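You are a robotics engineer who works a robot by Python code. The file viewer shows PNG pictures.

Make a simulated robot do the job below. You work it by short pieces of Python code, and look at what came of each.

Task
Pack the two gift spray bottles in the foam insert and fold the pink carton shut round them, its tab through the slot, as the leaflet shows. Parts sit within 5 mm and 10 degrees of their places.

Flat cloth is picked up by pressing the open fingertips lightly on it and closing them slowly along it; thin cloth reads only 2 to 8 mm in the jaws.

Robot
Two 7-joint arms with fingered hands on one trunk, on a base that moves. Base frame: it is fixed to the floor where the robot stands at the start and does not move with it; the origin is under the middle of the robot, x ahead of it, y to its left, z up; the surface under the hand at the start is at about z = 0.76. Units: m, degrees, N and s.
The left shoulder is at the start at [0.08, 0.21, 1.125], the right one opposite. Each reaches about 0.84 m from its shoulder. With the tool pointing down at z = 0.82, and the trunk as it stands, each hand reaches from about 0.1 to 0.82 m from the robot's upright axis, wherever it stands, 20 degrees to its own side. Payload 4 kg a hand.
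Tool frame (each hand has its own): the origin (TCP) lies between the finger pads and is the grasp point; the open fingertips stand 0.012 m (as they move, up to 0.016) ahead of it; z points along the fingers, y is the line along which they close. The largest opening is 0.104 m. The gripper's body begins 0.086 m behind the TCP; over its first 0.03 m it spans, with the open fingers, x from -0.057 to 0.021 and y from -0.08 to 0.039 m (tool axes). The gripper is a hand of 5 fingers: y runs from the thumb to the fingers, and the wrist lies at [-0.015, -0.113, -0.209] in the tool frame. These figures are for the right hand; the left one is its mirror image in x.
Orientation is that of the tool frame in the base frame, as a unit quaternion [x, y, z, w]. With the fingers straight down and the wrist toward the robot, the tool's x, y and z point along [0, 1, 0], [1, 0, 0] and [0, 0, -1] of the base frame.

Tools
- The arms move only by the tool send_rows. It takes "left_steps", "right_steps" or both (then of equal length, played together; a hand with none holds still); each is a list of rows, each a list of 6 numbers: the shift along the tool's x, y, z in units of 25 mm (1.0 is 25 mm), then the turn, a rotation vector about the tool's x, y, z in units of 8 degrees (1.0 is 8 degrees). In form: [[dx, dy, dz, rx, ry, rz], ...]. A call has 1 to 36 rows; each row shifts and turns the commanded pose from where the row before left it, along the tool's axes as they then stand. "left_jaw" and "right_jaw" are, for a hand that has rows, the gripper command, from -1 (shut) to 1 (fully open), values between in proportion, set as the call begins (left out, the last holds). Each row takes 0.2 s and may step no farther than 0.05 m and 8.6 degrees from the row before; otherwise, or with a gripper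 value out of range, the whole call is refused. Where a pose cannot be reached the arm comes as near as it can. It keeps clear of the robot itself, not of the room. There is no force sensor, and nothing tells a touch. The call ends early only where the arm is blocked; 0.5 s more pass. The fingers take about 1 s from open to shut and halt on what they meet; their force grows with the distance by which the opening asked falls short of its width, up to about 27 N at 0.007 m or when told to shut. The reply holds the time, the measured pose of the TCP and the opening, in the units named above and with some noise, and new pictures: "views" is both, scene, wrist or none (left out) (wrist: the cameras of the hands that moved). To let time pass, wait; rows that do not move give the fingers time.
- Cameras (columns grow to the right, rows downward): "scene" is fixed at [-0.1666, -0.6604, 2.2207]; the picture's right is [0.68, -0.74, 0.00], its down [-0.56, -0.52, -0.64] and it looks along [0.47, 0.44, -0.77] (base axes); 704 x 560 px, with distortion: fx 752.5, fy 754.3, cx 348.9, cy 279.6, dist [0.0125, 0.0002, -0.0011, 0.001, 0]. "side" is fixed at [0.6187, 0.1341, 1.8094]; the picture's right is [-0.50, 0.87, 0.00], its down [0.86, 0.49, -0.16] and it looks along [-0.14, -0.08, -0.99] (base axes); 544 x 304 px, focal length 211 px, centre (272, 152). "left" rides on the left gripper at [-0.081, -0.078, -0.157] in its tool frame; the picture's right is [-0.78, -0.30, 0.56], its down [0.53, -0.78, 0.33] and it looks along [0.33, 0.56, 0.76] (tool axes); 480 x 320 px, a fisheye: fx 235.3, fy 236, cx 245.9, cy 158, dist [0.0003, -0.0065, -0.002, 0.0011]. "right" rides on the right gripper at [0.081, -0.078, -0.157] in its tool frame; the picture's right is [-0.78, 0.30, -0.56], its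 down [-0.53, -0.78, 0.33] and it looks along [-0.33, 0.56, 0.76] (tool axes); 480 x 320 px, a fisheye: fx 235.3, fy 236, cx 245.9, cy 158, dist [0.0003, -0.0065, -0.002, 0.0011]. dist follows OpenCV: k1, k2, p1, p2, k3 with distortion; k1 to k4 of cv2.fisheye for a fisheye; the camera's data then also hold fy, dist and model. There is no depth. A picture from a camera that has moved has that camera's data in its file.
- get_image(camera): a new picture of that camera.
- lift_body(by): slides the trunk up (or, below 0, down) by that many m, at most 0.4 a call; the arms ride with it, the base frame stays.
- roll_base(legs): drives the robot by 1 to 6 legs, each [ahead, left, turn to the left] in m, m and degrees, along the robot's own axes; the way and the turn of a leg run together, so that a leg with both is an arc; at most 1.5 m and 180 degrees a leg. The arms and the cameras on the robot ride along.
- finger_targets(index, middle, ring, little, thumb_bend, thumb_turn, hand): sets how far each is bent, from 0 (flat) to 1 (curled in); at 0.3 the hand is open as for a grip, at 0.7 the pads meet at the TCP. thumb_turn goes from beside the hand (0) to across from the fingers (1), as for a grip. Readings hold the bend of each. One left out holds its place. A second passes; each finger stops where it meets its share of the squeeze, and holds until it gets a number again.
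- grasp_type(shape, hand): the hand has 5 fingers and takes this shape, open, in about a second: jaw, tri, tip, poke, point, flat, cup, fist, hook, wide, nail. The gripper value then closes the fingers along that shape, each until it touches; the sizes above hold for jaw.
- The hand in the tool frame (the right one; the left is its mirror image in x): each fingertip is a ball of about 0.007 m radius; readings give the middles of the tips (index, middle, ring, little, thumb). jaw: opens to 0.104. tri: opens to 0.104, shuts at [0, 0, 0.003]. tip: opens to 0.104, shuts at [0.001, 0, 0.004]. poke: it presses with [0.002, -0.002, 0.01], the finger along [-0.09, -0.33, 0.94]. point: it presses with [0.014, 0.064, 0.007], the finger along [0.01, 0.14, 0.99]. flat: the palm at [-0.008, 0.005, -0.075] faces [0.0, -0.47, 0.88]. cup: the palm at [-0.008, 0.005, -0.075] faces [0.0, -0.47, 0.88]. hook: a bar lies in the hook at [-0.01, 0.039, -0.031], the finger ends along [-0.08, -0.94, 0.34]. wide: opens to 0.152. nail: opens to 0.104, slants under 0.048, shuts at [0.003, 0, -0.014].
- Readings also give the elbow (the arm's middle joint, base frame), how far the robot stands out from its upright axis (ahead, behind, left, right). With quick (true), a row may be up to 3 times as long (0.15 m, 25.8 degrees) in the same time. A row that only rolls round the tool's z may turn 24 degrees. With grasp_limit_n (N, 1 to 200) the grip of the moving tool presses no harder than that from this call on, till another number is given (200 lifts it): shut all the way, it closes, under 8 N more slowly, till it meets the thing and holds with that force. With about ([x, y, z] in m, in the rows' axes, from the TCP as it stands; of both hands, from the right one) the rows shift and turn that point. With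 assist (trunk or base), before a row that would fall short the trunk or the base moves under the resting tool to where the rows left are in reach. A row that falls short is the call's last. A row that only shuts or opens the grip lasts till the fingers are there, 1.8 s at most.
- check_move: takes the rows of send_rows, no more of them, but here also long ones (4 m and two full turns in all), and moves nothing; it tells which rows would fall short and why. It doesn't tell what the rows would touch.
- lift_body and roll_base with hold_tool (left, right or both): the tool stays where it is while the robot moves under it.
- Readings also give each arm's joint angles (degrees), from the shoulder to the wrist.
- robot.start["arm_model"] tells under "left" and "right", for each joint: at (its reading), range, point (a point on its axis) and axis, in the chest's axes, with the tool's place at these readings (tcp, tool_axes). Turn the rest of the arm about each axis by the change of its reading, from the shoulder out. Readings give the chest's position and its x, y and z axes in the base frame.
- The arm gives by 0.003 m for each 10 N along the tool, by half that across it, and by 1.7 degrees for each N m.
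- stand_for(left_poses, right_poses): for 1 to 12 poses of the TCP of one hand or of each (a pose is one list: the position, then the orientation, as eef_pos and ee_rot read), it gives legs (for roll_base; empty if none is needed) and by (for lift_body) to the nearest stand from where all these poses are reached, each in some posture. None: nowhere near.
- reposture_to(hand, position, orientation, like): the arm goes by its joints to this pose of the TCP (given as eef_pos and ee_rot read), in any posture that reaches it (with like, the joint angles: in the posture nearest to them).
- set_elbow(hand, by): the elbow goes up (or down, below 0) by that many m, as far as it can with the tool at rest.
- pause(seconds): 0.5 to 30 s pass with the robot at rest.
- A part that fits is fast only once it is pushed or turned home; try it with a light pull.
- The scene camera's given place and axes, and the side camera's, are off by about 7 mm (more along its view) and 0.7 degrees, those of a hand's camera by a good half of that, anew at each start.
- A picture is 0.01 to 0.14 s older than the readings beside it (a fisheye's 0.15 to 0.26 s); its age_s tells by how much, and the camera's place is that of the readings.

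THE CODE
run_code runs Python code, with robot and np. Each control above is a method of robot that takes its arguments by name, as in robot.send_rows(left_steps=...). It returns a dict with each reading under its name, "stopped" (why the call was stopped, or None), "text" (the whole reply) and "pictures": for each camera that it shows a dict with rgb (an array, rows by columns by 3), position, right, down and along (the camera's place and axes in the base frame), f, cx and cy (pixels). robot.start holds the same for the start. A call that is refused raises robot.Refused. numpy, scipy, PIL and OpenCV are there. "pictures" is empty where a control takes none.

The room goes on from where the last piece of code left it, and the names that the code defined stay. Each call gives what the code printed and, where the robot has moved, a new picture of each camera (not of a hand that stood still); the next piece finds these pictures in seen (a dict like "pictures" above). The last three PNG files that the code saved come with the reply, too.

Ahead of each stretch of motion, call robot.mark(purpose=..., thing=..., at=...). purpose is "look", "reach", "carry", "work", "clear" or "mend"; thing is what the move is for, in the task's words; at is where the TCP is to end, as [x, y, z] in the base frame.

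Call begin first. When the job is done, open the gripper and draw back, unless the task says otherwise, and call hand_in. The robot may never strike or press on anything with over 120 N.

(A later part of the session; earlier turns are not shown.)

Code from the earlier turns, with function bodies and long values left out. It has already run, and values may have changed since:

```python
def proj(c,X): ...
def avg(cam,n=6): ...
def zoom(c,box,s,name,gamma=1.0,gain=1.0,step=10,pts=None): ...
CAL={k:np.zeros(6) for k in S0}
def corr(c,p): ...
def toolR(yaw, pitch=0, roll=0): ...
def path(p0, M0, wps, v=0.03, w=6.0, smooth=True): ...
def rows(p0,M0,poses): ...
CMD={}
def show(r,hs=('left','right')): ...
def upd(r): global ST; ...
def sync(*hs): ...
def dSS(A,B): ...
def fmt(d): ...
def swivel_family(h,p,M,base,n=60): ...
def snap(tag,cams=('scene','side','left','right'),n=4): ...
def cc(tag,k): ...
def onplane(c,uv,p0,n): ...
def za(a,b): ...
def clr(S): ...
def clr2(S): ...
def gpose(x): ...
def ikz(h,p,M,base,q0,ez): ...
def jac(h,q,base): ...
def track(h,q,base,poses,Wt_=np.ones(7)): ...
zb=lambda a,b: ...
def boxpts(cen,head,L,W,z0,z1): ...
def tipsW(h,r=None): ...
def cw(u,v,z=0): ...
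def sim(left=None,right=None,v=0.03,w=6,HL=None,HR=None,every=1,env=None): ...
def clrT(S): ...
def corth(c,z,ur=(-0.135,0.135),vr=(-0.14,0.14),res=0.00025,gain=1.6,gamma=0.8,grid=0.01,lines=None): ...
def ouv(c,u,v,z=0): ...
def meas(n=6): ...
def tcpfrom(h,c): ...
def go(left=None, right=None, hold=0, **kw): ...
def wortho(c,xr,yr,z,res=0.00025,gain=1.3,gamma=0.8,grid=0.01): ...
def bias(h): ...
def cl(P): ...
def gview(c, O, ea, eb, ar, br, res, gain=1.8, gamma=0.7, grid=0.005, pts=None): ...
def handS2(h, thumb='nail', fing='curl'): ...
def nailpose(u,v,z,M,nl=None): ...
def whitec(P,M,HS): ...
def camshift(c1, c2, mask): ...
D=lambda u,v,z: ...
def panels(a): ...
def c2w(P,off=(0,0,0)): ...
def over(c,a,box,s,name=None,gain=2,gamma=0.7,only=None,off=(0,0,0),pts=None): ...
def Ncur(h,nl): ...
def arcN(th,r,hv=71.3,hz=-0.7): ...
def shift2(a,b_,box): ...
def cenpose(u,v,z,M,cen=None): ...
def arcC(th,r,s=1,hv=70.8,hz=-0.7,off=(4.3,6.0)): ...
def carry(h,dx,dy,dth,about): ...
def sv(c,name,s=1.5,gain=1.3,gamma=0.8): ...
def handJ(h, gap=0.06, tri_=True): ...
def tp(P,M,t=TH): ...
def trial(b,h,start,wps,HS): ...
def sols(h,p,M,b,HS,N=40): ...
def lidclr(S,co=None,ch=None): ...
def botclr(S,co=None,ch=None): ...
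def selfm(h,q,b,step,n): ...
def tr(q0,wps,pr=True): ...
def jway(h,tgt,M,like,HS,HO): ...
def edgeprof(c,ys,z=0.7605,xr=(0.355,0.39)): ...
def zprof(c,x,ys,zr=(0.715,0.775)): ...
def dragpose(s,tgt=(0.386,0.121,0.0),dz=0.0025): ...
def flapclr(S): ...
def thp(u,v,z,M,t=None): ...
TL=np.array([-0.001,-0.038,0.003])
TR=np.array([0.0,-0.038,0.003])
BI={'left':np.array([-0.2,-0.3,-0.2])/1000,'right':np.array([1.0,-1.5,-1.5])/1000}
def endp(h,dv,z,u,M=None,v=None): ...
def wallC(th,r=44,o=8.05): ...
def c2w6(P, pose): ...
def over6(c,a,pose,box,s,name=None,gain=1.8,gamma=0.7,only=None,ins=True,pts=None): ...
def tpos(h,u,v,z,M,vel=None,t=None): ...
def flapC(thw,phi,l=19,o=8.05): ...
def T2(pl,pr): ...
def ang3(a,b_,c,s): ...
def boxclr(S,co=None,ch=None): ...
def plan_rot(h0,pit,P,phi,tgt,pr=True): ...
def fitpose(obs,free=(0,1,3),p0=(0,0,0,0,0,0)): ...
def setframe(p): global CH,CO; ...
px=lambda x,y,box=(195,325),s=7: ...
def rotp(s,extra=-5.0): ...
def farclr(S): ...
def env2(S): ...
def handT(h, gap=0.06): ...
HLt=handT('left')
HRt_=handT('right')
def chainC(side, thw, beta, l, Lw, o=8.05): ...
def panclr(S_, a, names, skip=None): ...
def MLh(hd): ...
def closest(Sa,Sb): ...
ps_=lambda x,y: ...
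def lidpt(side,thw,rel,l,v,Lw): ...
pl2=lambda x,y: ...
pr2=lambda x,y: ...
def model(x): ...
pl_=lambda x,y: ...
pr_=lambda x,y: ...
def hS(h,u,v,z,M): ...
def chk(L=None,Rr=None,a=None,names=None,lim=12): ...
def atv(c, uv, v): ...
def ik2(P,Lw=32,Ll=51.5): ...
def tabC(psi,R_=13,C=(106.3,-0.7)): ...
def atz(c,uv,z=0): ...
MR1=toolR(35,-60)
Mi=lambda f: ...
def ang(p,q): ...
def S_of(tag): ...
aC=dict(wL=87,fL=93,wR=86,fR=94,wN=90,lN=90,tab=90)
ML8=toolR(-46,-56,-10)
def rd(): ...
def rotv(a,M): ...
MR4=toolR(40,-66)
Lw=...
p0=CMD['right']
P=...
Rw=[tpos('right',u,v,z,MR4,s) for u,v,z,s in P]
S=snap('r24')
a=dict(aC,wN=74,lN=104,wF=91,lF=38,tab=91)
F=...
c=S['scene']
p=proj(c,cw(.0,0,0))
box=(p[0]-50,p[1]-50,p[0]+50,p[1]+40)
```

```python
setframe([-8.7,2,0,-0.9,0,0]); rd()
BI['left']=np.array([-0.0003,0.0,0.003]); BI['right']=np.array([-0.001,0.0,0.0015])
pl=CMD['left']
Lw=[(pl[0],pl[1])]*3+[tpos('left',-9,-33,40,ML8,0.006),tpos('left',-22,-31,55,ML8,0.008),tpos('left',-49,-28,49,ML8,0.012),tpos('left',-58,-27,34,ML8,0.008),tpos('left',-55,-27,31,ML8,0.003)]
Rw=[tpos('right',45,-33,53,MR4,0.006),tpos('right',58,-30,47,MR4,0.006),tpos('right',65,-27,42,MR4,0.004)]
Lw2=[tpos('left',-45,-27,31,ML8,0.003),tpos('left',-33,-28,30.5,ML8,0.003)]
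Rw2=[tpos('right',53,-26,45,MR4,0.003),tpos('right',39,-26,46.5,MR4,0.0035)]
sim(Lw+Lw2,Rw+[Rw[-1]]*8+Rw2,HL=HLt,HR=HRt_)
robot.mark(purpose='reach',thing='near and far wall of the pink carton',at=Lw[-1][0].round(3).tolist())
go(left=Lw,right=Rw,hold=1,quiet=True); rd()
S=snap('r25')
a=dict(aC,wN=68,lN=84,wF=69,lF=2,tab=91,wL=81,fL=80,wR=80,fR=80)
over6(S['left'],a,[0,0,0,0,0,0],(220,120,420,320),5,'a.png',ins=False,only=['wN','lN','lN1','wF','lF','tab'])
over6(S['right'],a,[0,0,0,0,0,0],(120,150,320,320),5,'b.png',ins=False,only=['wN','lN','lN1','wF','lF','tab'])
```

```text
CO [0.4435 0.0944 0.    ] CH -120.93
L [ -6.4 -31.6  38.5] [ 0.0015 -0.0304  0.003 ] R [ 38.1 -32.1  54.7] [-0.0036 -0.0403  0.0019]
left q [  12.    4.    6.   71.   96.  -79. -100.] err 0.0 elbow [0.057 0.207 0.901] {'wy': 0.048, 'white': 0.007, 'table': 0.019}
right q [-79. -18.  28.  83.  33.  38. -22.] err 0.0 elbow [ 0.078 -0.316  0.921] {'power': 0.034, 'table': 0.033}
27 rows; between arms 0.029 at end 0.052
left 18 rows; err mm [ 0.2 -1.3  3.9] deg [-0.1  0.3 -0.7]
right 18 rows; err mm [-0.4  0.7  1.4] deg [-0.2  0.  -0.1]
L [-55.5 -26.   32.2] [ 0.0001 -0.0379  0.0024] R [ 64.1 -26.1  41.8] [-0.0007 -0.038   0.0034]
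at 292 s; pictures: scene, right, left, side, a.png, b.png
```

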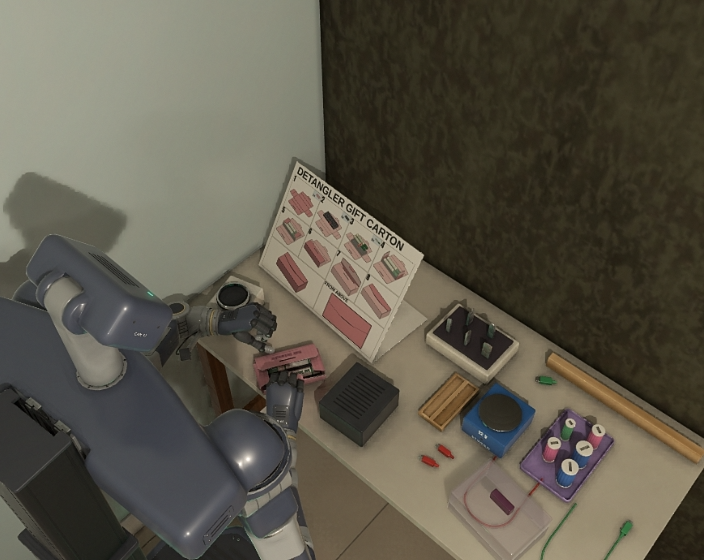

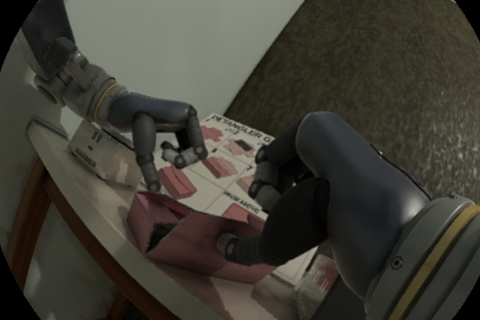

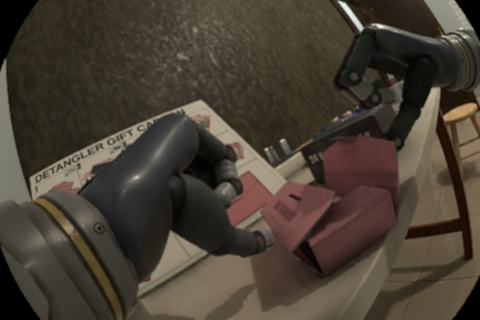

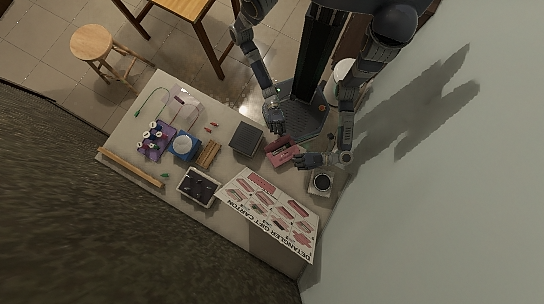

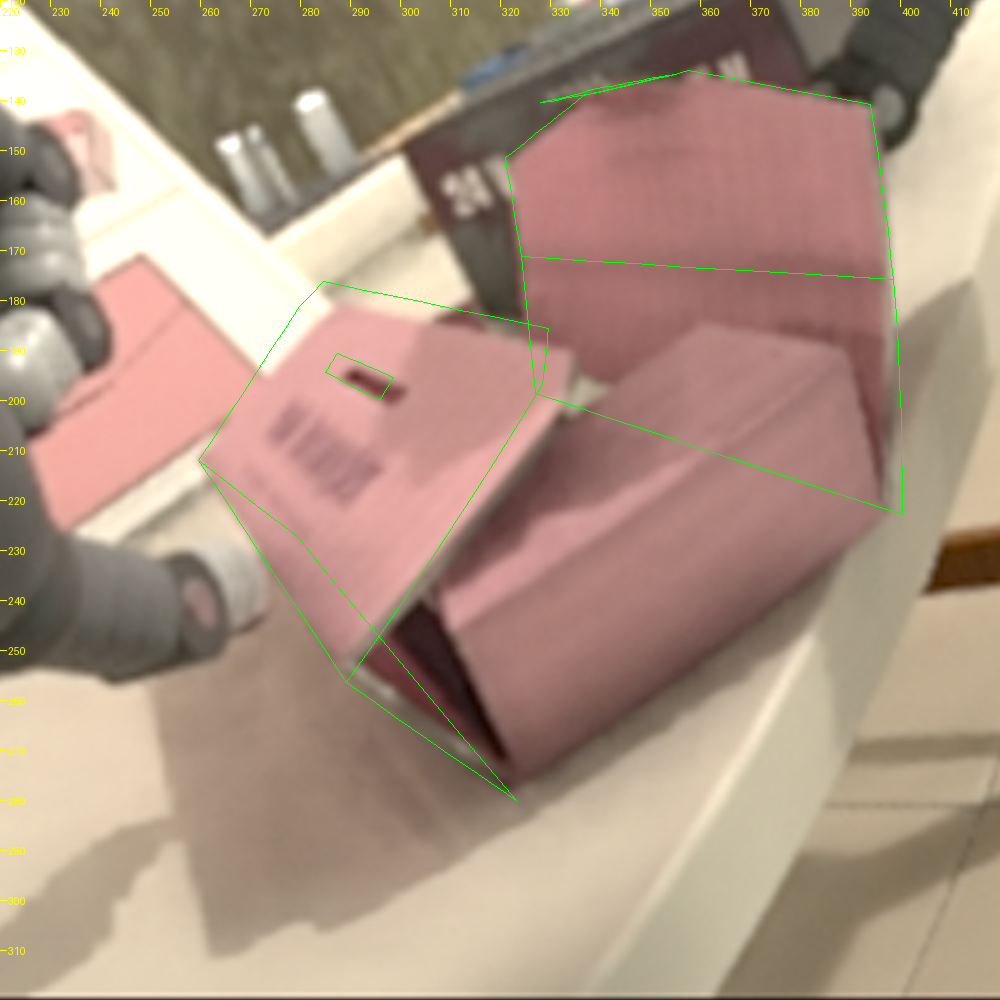

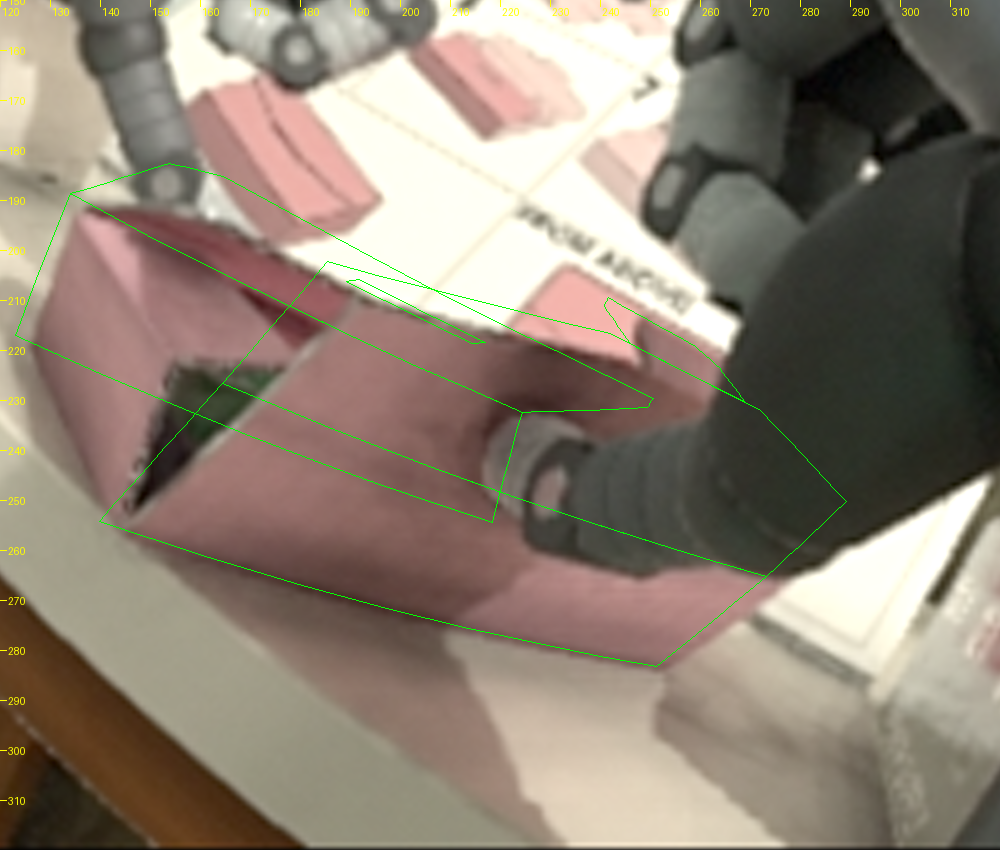

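```python
Lw2=[tpos('left',-45,-27,30,ML8,0.003),tpos('left',-32,-28.5,29.5,ML8,0.003)]
Rw2=[tpos('right',53,-26,44.5,MR4,0.003),tpos('right',39,-26,46,MR4,0.003)]
robot.mark(purpose='work',thing='long walls of the pink carton: squeeze upright',at=Rw2[-1][0].round(3).tolist())
go(left=Lw2,right=Rw2,hold=1,quiet=True); rd()
S=snap('r26')
a=dict(aC,wN=90,lN=84,wF=91,lF=10,tab=91)
over6(S['left'],a,[3,0,0,0,0,0],(220,120,420,320),5,'a.png',ins=False,only=['wN','lN','lN1','wF','lF','tab'])
over6(S['right'],a,[3,0,0,0,0,0],(120,150,320,320),5,'b.png',ins=False,only=['wN','lN','lN1','wF','lF','tab'])
```

```text
left 11 rows; err mm [-0.1 -0.7  3.9] deg [ 0.3  0.  -0.6]
right 11 rows; err mm [-2.5 -1.7  1.6] deg [-0.5  0.3 -0.2]
L [-36.3 -25.5  30.6] [ 0.0041 -0.0372  0.0031] R [ 44.2 -24.3  44.1] [-0.0029 -0.0407  0.0022]
at 294 s; pictures: scene, right, left, side, a.png, b.png
```

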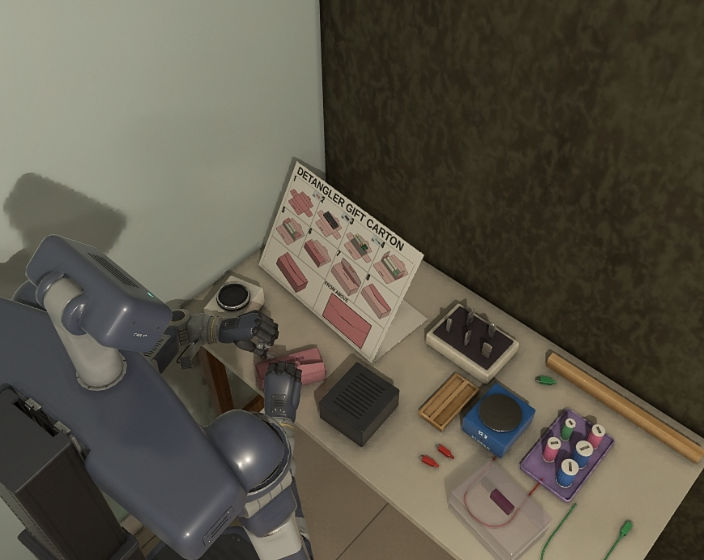

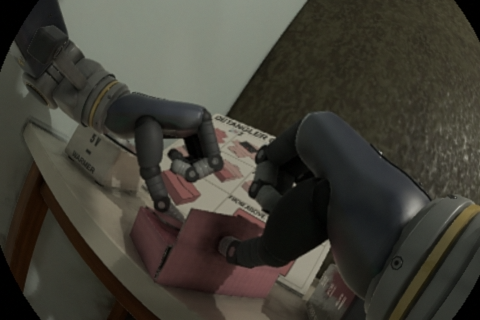

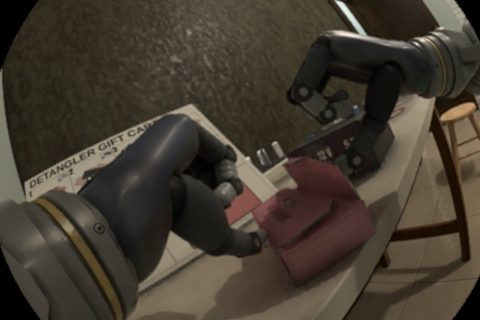

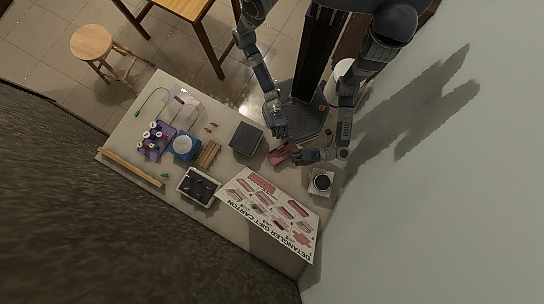

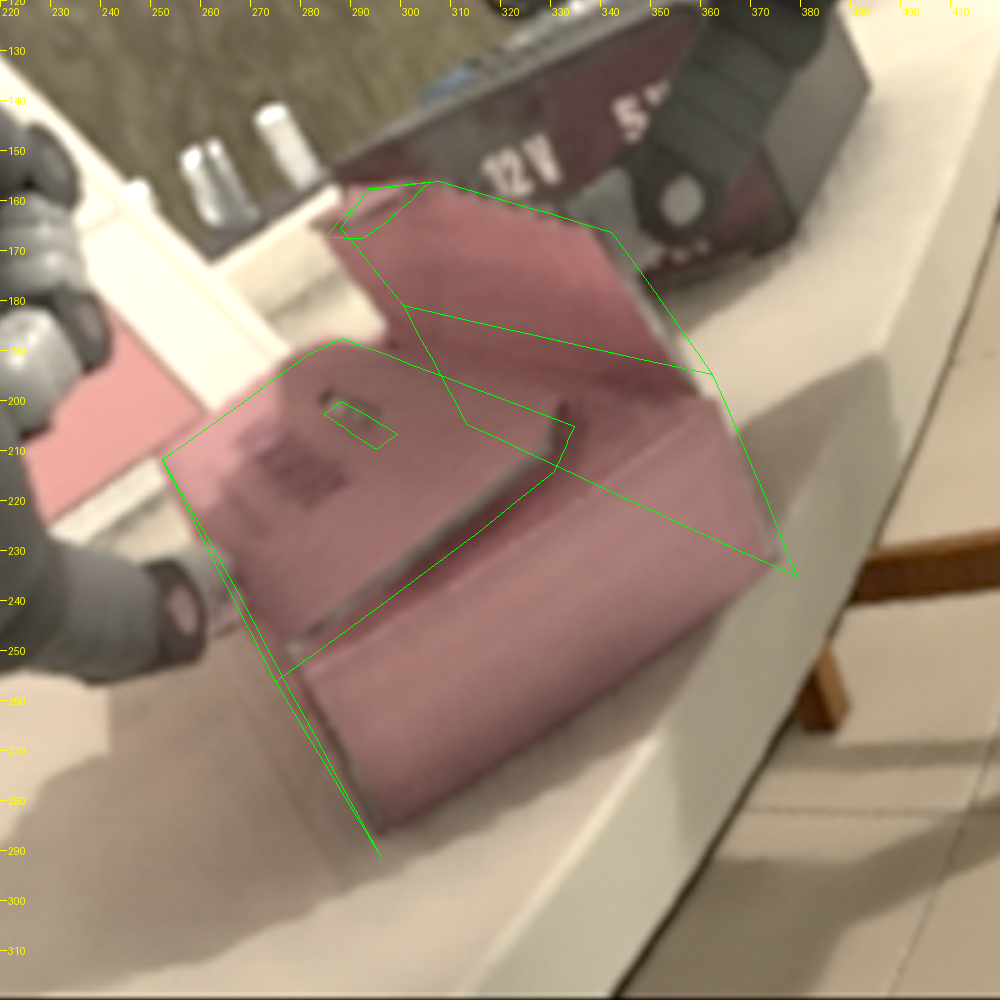

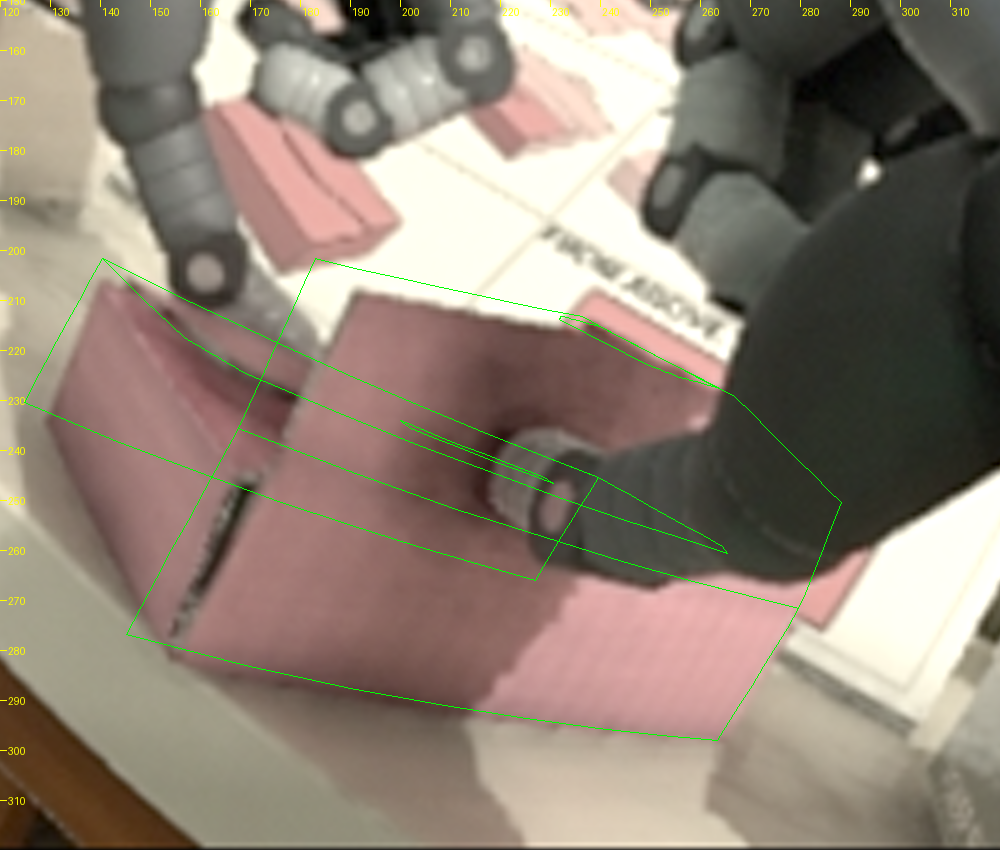

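```python
Rw=[tpos('right',33,-26,44.5,MR4,0.003),tpos('right',27,-26,46,MR4,0.003),tpos('right',21.5,-26,45.5,MR4,0.003)]
Lw=[tpos('left',-30.5,-28.5,29.5,ML8,0.0005),tpos('left',-31.5,-28.5,29.5,ML8,0.0005)]
robot.mark(purpose='work',thing='tab lid of the pink carton: fold down, tab toward the slot',at=Rw[-1][0].round(3).tolist())
go(left=Lw,right=Rw,hold=2,quiet=True); rd()
S=snap('r27')
a=dict(aC,wN=90,lN=83,wF=91,lF=52,tab=91)
zoom(S['left'],(250,165,370,275),8.6,'a.png',gain=2.4,gamma=0.7)
zoom(S['right'],(130,185,290,305),6.5,'b.png',gain=2.2,gamma=0.7)
c=S['scene']; p=proj(c,cw(.0,0,0)); box=(p[0]-50,p[1]-50,p[0]+50,p[1]+40)
over6(c,a,[3,1,0,0,0,0],np.array(box),10,'c.png',ins=False,only=['lN','wF','lF','tab','lN1'],gain=1.3,gamma=0.8)
```

```text
left 10 rows; err mm [0.6 2.1 5.2] deg [ 0.8 -0.5 -0.3]
right 10 rows; err mm [-3.1 -5.   4.4] deg [-1.   0.4 -0.1]
L [-46.6 -24.   31.7] [ 0.0121 -0.0374  0.002 ] R [ 31.8 -19.2  46.1] [-0.007  -0.0412  0.0022]
at 297 s; pictures: scene, right, side, a.png, b.png, c.png
```

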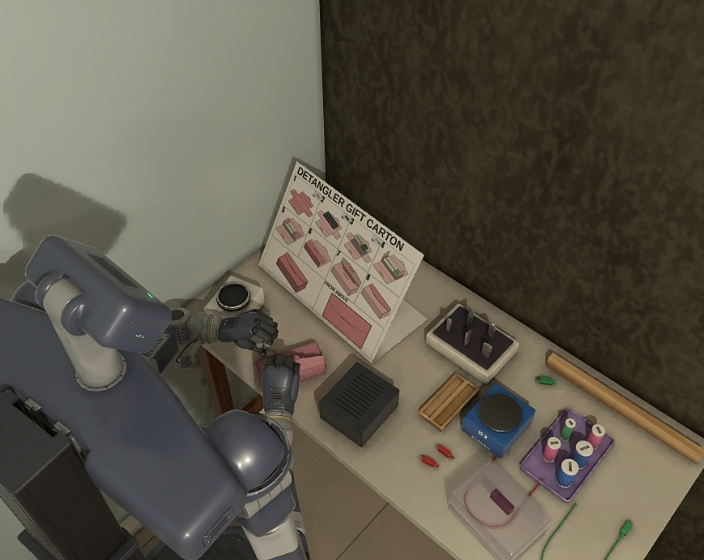

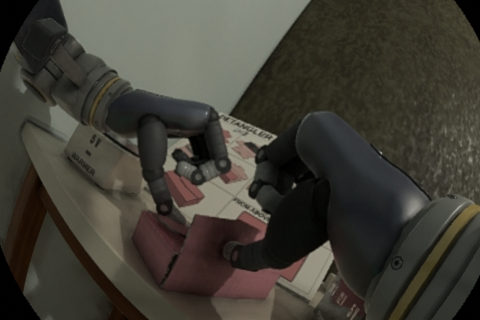

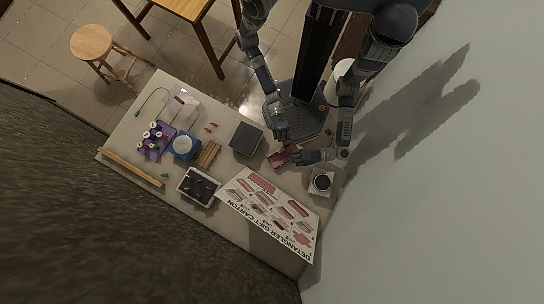

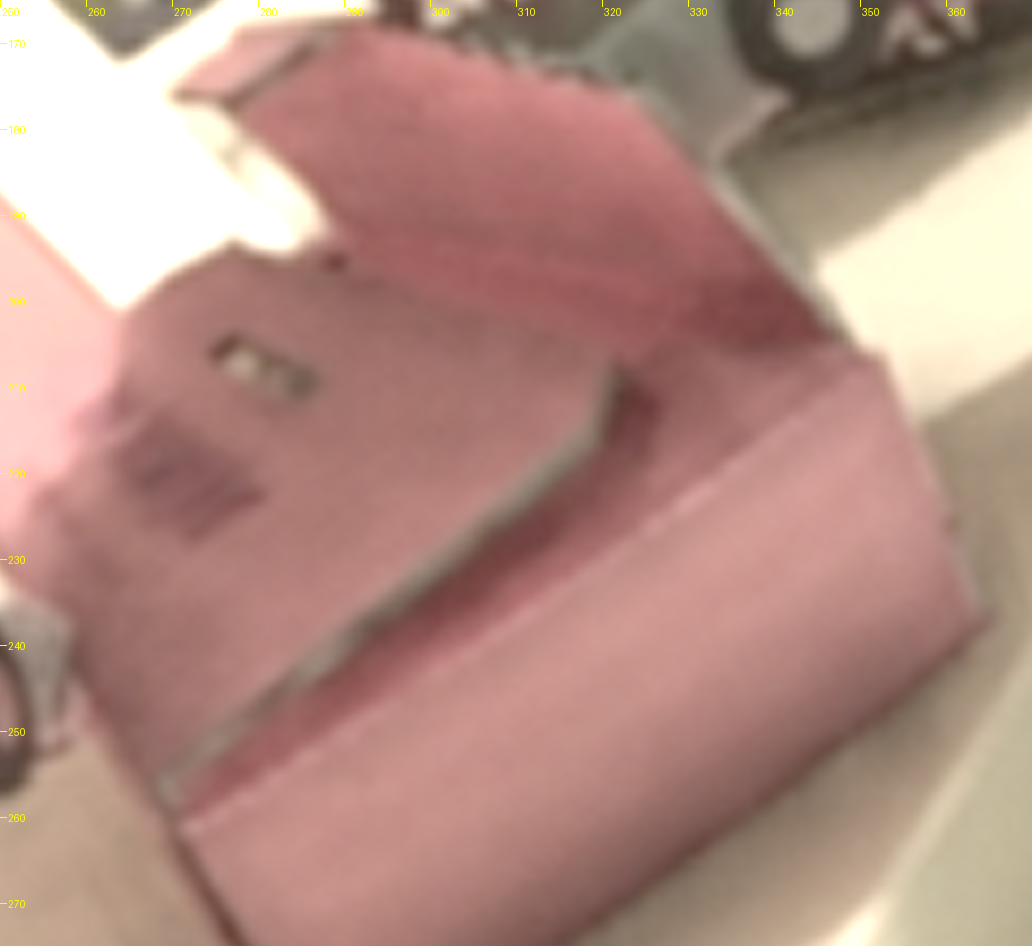

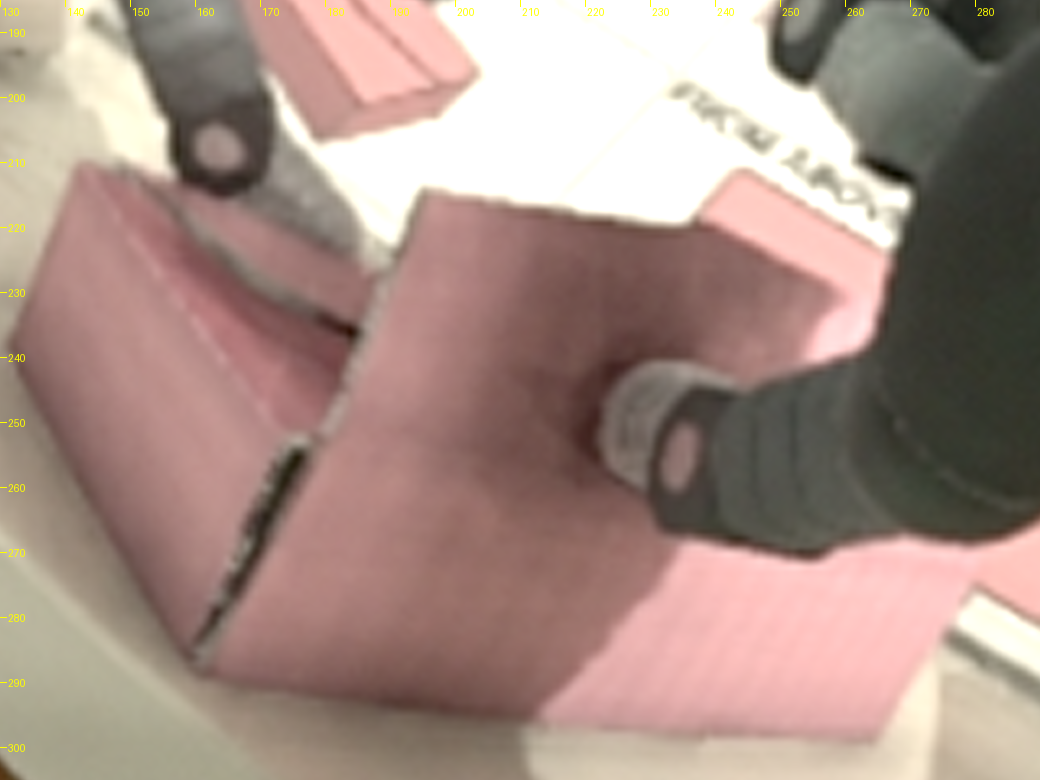

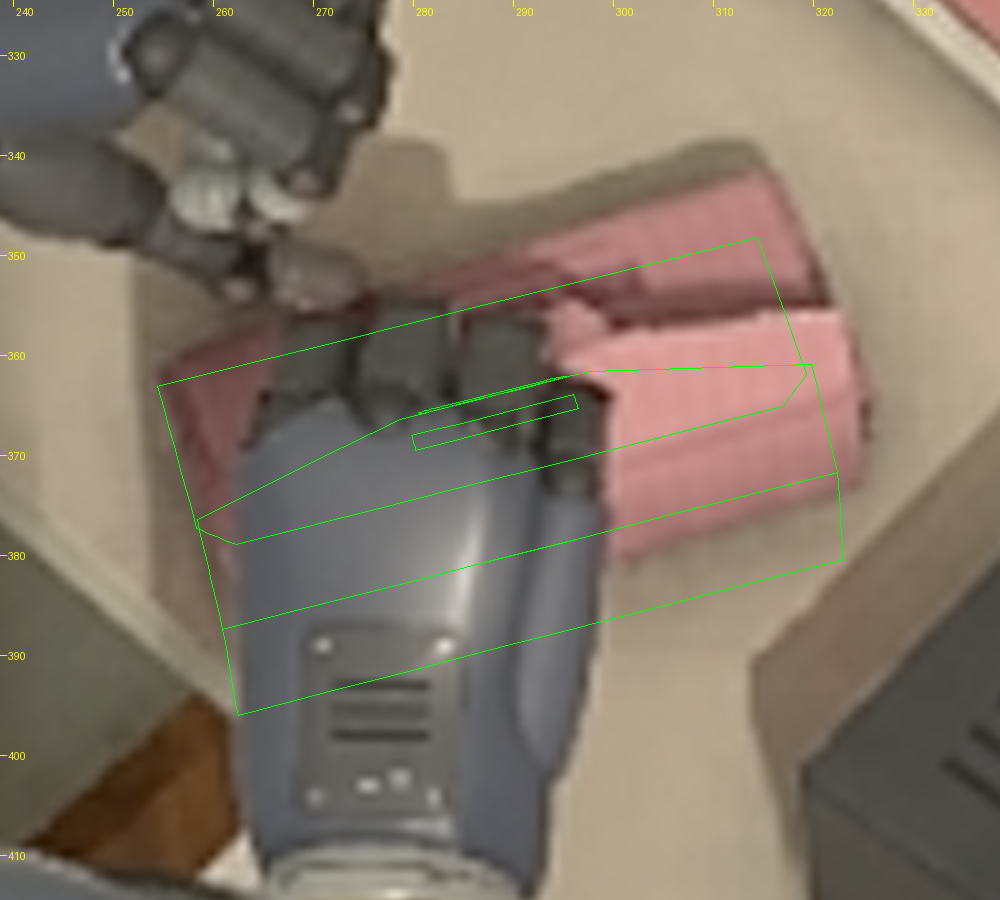

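```python
F=dict(hingeN=((269,257),(148,211)),ewN=((272,261.5),(142,210)),ewF=((352.5,206.5),(175,252)),baseF=((365.5,237),(160,287)),hingeF=((347,203),(181,250)),lidc=((324,176.5),(195,214)),c44=((319,215),(170,229)))
for k,(a_,b_) in F.items(): print(k,T2(a_,b_))
print('far-end base',atz(S['right'],(265,299),-0.7))
zoom(S['left'],(235,220,395,320),6.4,'a.png',gain=2.0,gamma=0.7)
zoom(S['right'],(110,200,300,320),5.4,'b.png',gain=2.0,gamma=0.8)
```

```text
hingeN (array([-39. , -62.9,  30.3]), array([1.5, 2.3]), array([ 1.5, -1.3]))
ewN (array([-38.5, -68.6,  28.9]), array([1.7, 2.5]), array([ 1.7, -1.3]))
ewF (array([ 28.1, -62.5,  28.8]), array([1.1, 1.4]), array([ 1.5, -1.2]))
baseF (array([ 29.3, -59.2,  -0.9]), array([1.2, 1.3]), array([ 1.6, -1.1]))
hingeF (array([ 27. , -58.3,  31.5]), array([1.2, 1.7]), array([ 1.6, -1.4]))
lidc (array([ 20. , -58.8,  57.6]), array([1.2, 1.9]), array([ 1.5, -1.6]))
c44 (array([  4.3, -60. ,  36.2]), array([1.6, 2.3]), array([ 1.9, -1.7]))
far-end base [25.2 74.1 -0.7]
at 297 s; pictures: a.png, b.png
```

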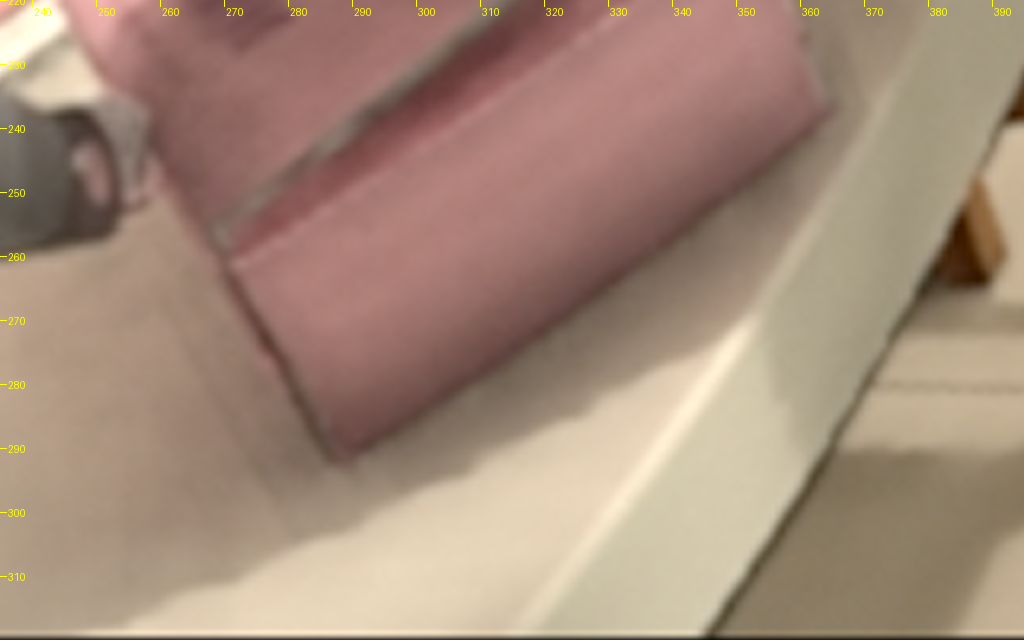

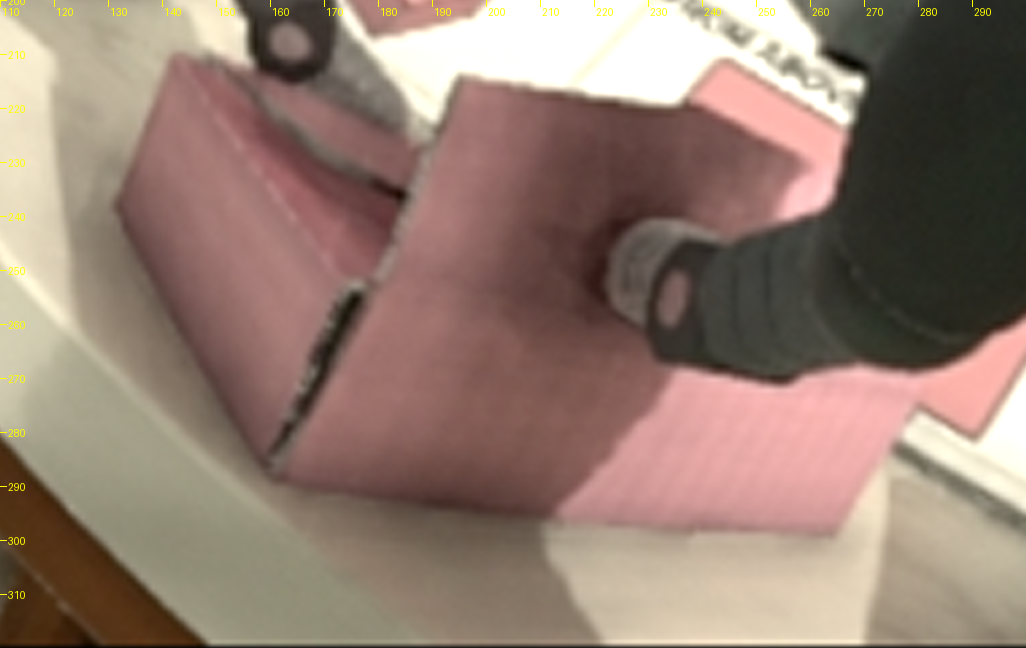

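```python
setframe([-6.5,5,0,3.5,0,0]); rd()
for h in('left','right'): p,M=CMD[h]; print(h,'cmd tip',cl(p+M@(TL if h=='left' else TR)+BI[h]).round(1))
Lw=[tpos('left',-38,-30,29.5,ML8,0.0045),tpos('left',-52,-27,29,ML8,0.004),tpos('left',-52.2,-27,29,ML8,0.0001),
    tpos('left',-44,-26,29.5,ML8,0.003),tpos('left',-35,-27,29.5,ML8,0.0035),tpos('left',-34.5,-27,29.5,ML8,0.0001)]
Rw=[tpos('right',35,-31,45,MR4,0.004),tpos('right',62,-27,42,MR4,0.008),tpos('right',69,-25,54,MR4,0.005),
    tpos('right',50,-25,57.5,MR4,0.007),tpos('right',29,-26,58,MR4,0.0075),tpos('right',21,-27,56.5,MR4,0.003),tpos('right',14,-27,52.5,MR4,0.003)]
for w_,h in((Lw,'left'),(Rw,'right')): print(h,[len(path(*CMD[h],w_[:i+1])) for i in range(len(w_))])
q=sim(Lw,Rw,HL=HLt,HR=HRt_)
```

```text
CO [0.4511 0.0974 0.    ] CH -117.43
L [-41.8 -26.5  31.7] [ 0.0121 -0.0374  0.002 ] R [ 36.8 -26.5  46.1] [-0.007  -0.0412  0.0022]
left cmd tip [-27.  -31.9  29.5]
right cmd tip [ 26.1 -32.7  45.5]
left [3, 7, 9, 12, 15, 20]
right [3, 7, 10, 13, 16, 19, 22]
left q [  12.    6.    7.   69.   96.  -80. -100.] err 0.0 elbow [0.064 0.209 0.901] {'wy': 0.05, 'white': 0.004, 'table': 0.019}
right q [-83. -12.  35.  80.  28.  34. -20.] err 0.0 elbow [ 0.083 -0.288  0.911] {'power': 0.026, 'table': 0.033}
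22 rows; between arms 0.034 at end 0.034
at 297 s; pictures: none, as the robot has not moved
```

```python
ML9=toolR(-43,-53,-3)
Lw=[tpos('left',-38,-30,29.5,toolR(-45,-55,-7),0.0045),tpos('left',-52,-27,29,ML9,0.004),tpos('left',-52.2,-27,29,ML9,0.00008),
    tpos('left',-44,-26,29.5,ML9,0.003),tpos('left',-35,-27,29.5,ML9,0.0035),tpos('left',-34.5,-27,29.5,ML9,0.0001)]
q=sim(Lw,Rw,HL=HLt,HR=HRt_)
robot.mark(purpose='work',thing='tab lid of the pink carton: fold down, tab toward the slot',at=Rw[-1][0].round(3).tolist())
go(left=Lw,right=Rw,hold=2,quiet=True); rd()
S=snap('r28')
a=dict(aC,wN=90,lN=83,wF=93,lF=42,tab=91)
zoom(S['left'],(245,165,385,300),7.2,'a.png',gain=2.2,gamma=0.7)
zoom(S['right'],(115,190,295,320),5.8,'b.png',gain=2.2,gamma=0.7)
c=S['scene']; p=proj(c,cw(.0,0,0)); box=(p[0]-50,p[1]-50,p[0]+50,p[1]+40)
over6(c,a,[0,0,0,0,0,0],np.array(box),10,'c.png',ins=False,only=['lN','wF','lF','tab','lN1'],gain=1.3,gamma=0.8)
```

```text
left q [  11.   -2.    5.   79.   96.  -67. -102.] err 0.0 elbow [0.028 0.199 0.902] {'wy': 0.07, 'white': 0.019, 'table': 0.019}
right q [-83. -12.  35.  80.  28.  34. -20.] err 0.0 elbow [ 0.083 -0.288  0.911] {'power': 0.026, 'table': 0.033}
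22 rows; between arms 0.029 at end 0.029
left 24 rows; err mm [0.7 0.3 4.9] deg [ 0.3 -0.2 -0.3]
right 24 rows; err mm [-2.1  1.3  4. ] deg [-0.2 -0.  -0. ]
L [-41.6 -25.2  30.1] [ 0.0051 -0.0395  0.003 ] R [ 14.2 -25.5  55.7] [-0.0031 -0.0372  0.0032]
at 301 s; pictures: scene, right, left, side, a.png, b.png, c.png
```

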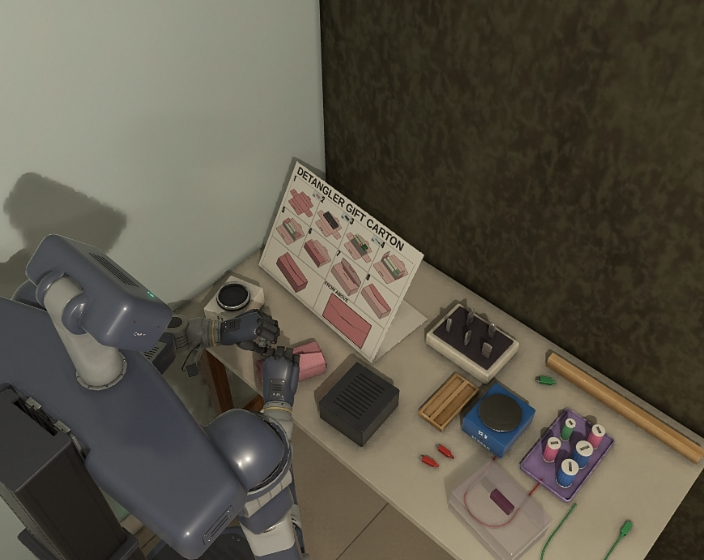

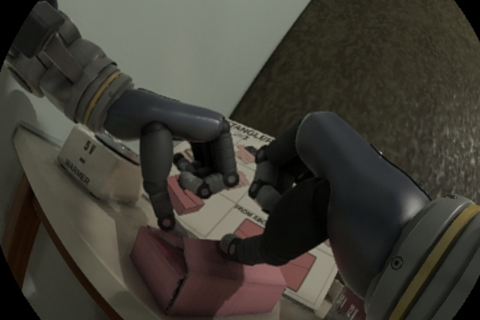

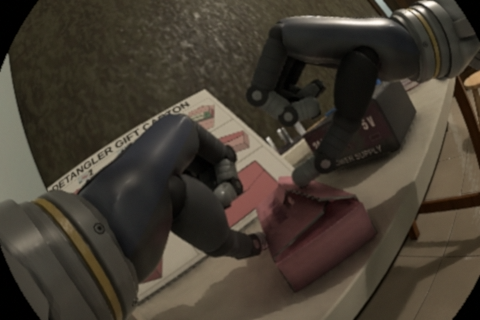

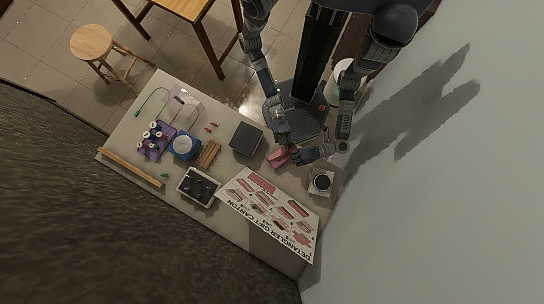

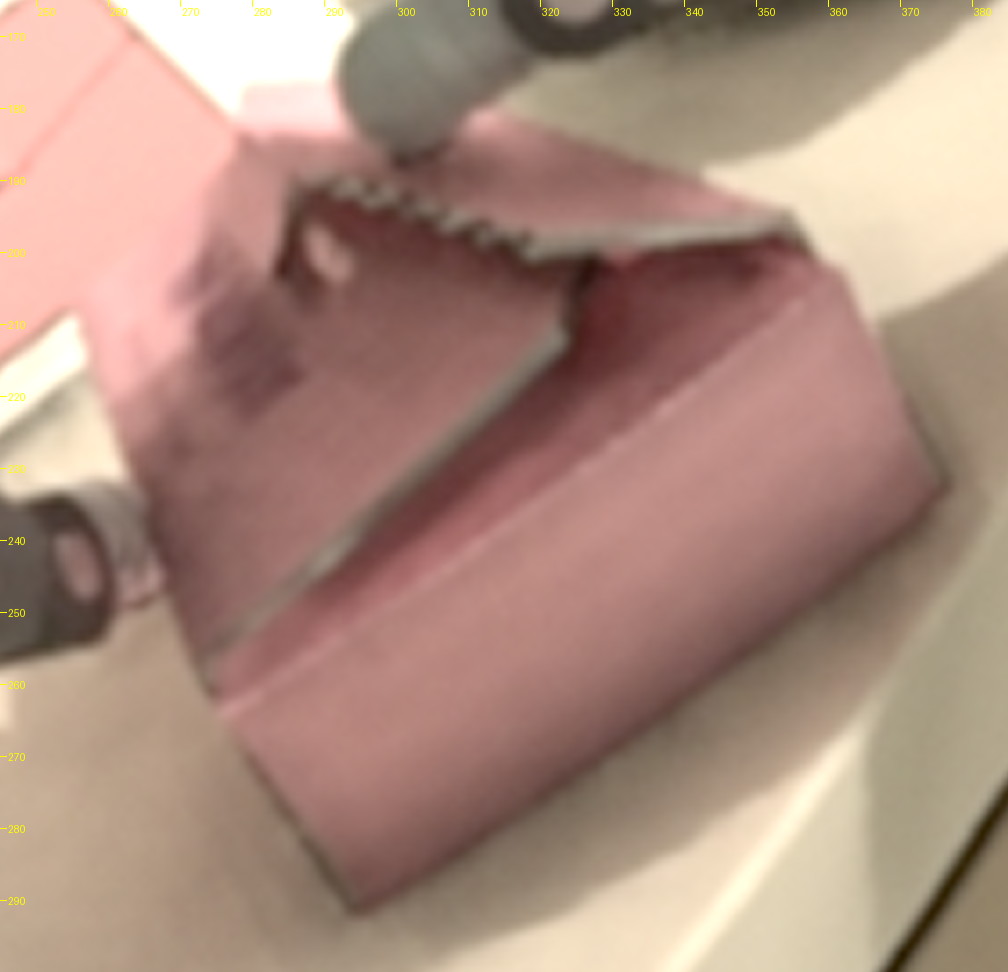

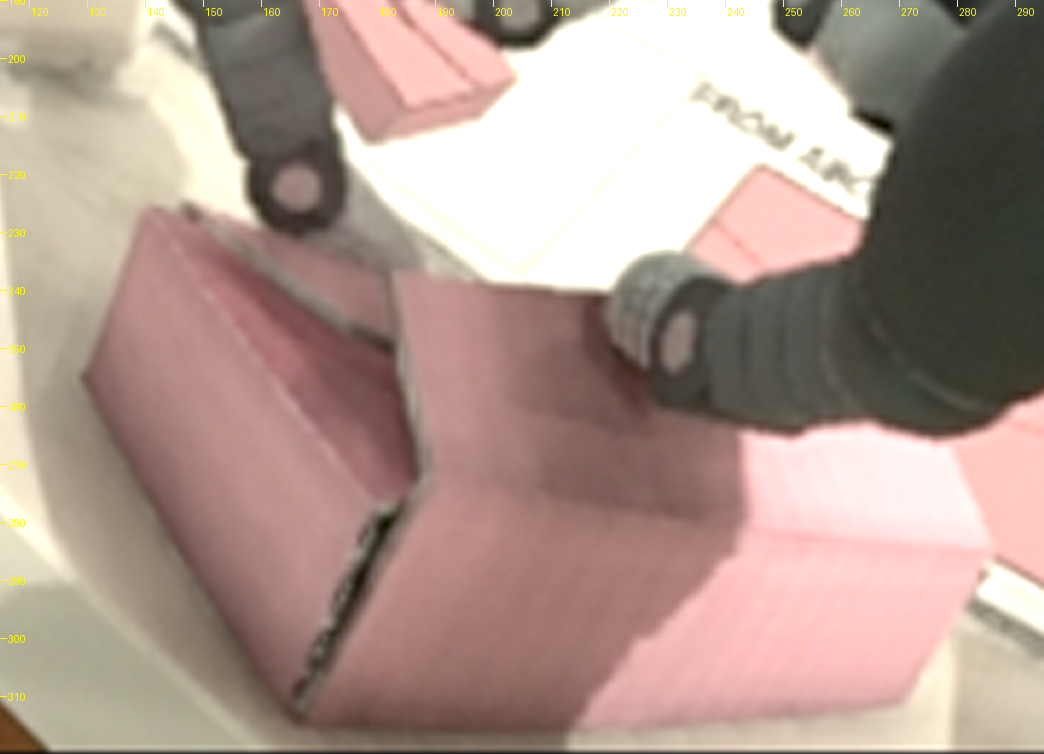

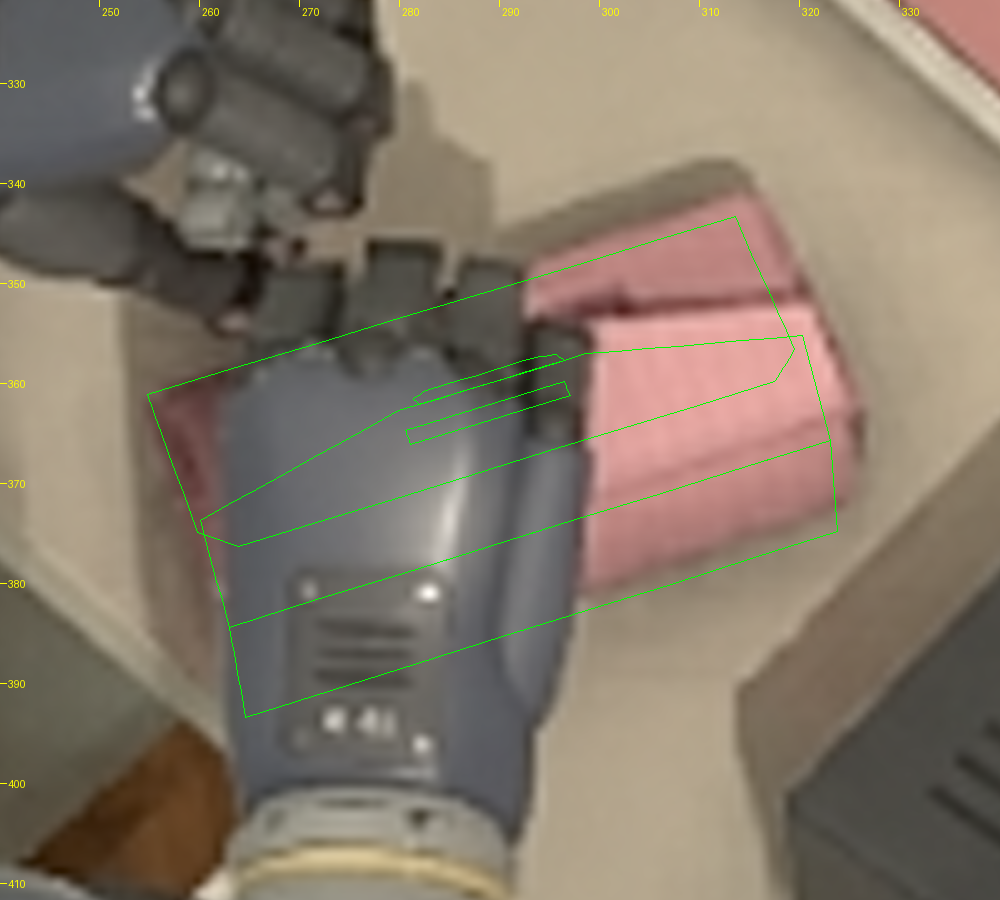

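```python
F=dict(hingeN=((274,257.5),(147.5,226)),baseN=((294.5,292),(129.5,255)),ewF=((362,203),(181,277)),baseF=((377,232),(166,314)),hingeF=((355,196),(189,273)),lidc=((318.5,199),(183,237)),c44=((323,212.5),(174,246.5)))
for k,(a_,b_) in F.items(): print(k,T2(a_,b_))
c=avg('left',12); c=corr(c,CAL['left']); S['left']=c
zoom(c,(268,172,318,222),20,'a.png',gain=2.6,gamma=0.8,step=5)
for tag in('r27',):
    c2=S_of(tag)['left']; zoom(c2,(258,162,308,222),17,'b.png',gain=2.6,gamma=0.8,step=5)
```

```text
hingeN (array([-35.3, -65.4,  30.5]), array([0.9, 1.3]), array([ 1. , -0.8]))
baseN (array([-38.2, -65.7,  -2.2]), array([0.8, 1.1]), array([ 0.9, -0.6]))
ewF (array([ 31.8, -67.8,  28.4]), array([0.5, 0.6]), array([ 0.7, -0.6]))
baseF (array([ 33.6, -64. ,  -1.2]), array([0.8, 0.9]), array([ 1.1, -0.8]))
hingeF (array([ 31.3, -63.1,  32.8]), array([1.1, 1.4]), array([ 1.4, -1.3]))
lidc (array([  9. , -63.2,  46.8]), array([0.9, 1.3]), array([ 1.1, -1.1]))
c44 (array([  6.9, -64. ,  37.4]), array([1.1, 1.5]), array([ 1.3, -1.1]))
at 301 s; pictures: a.png, b.png
```

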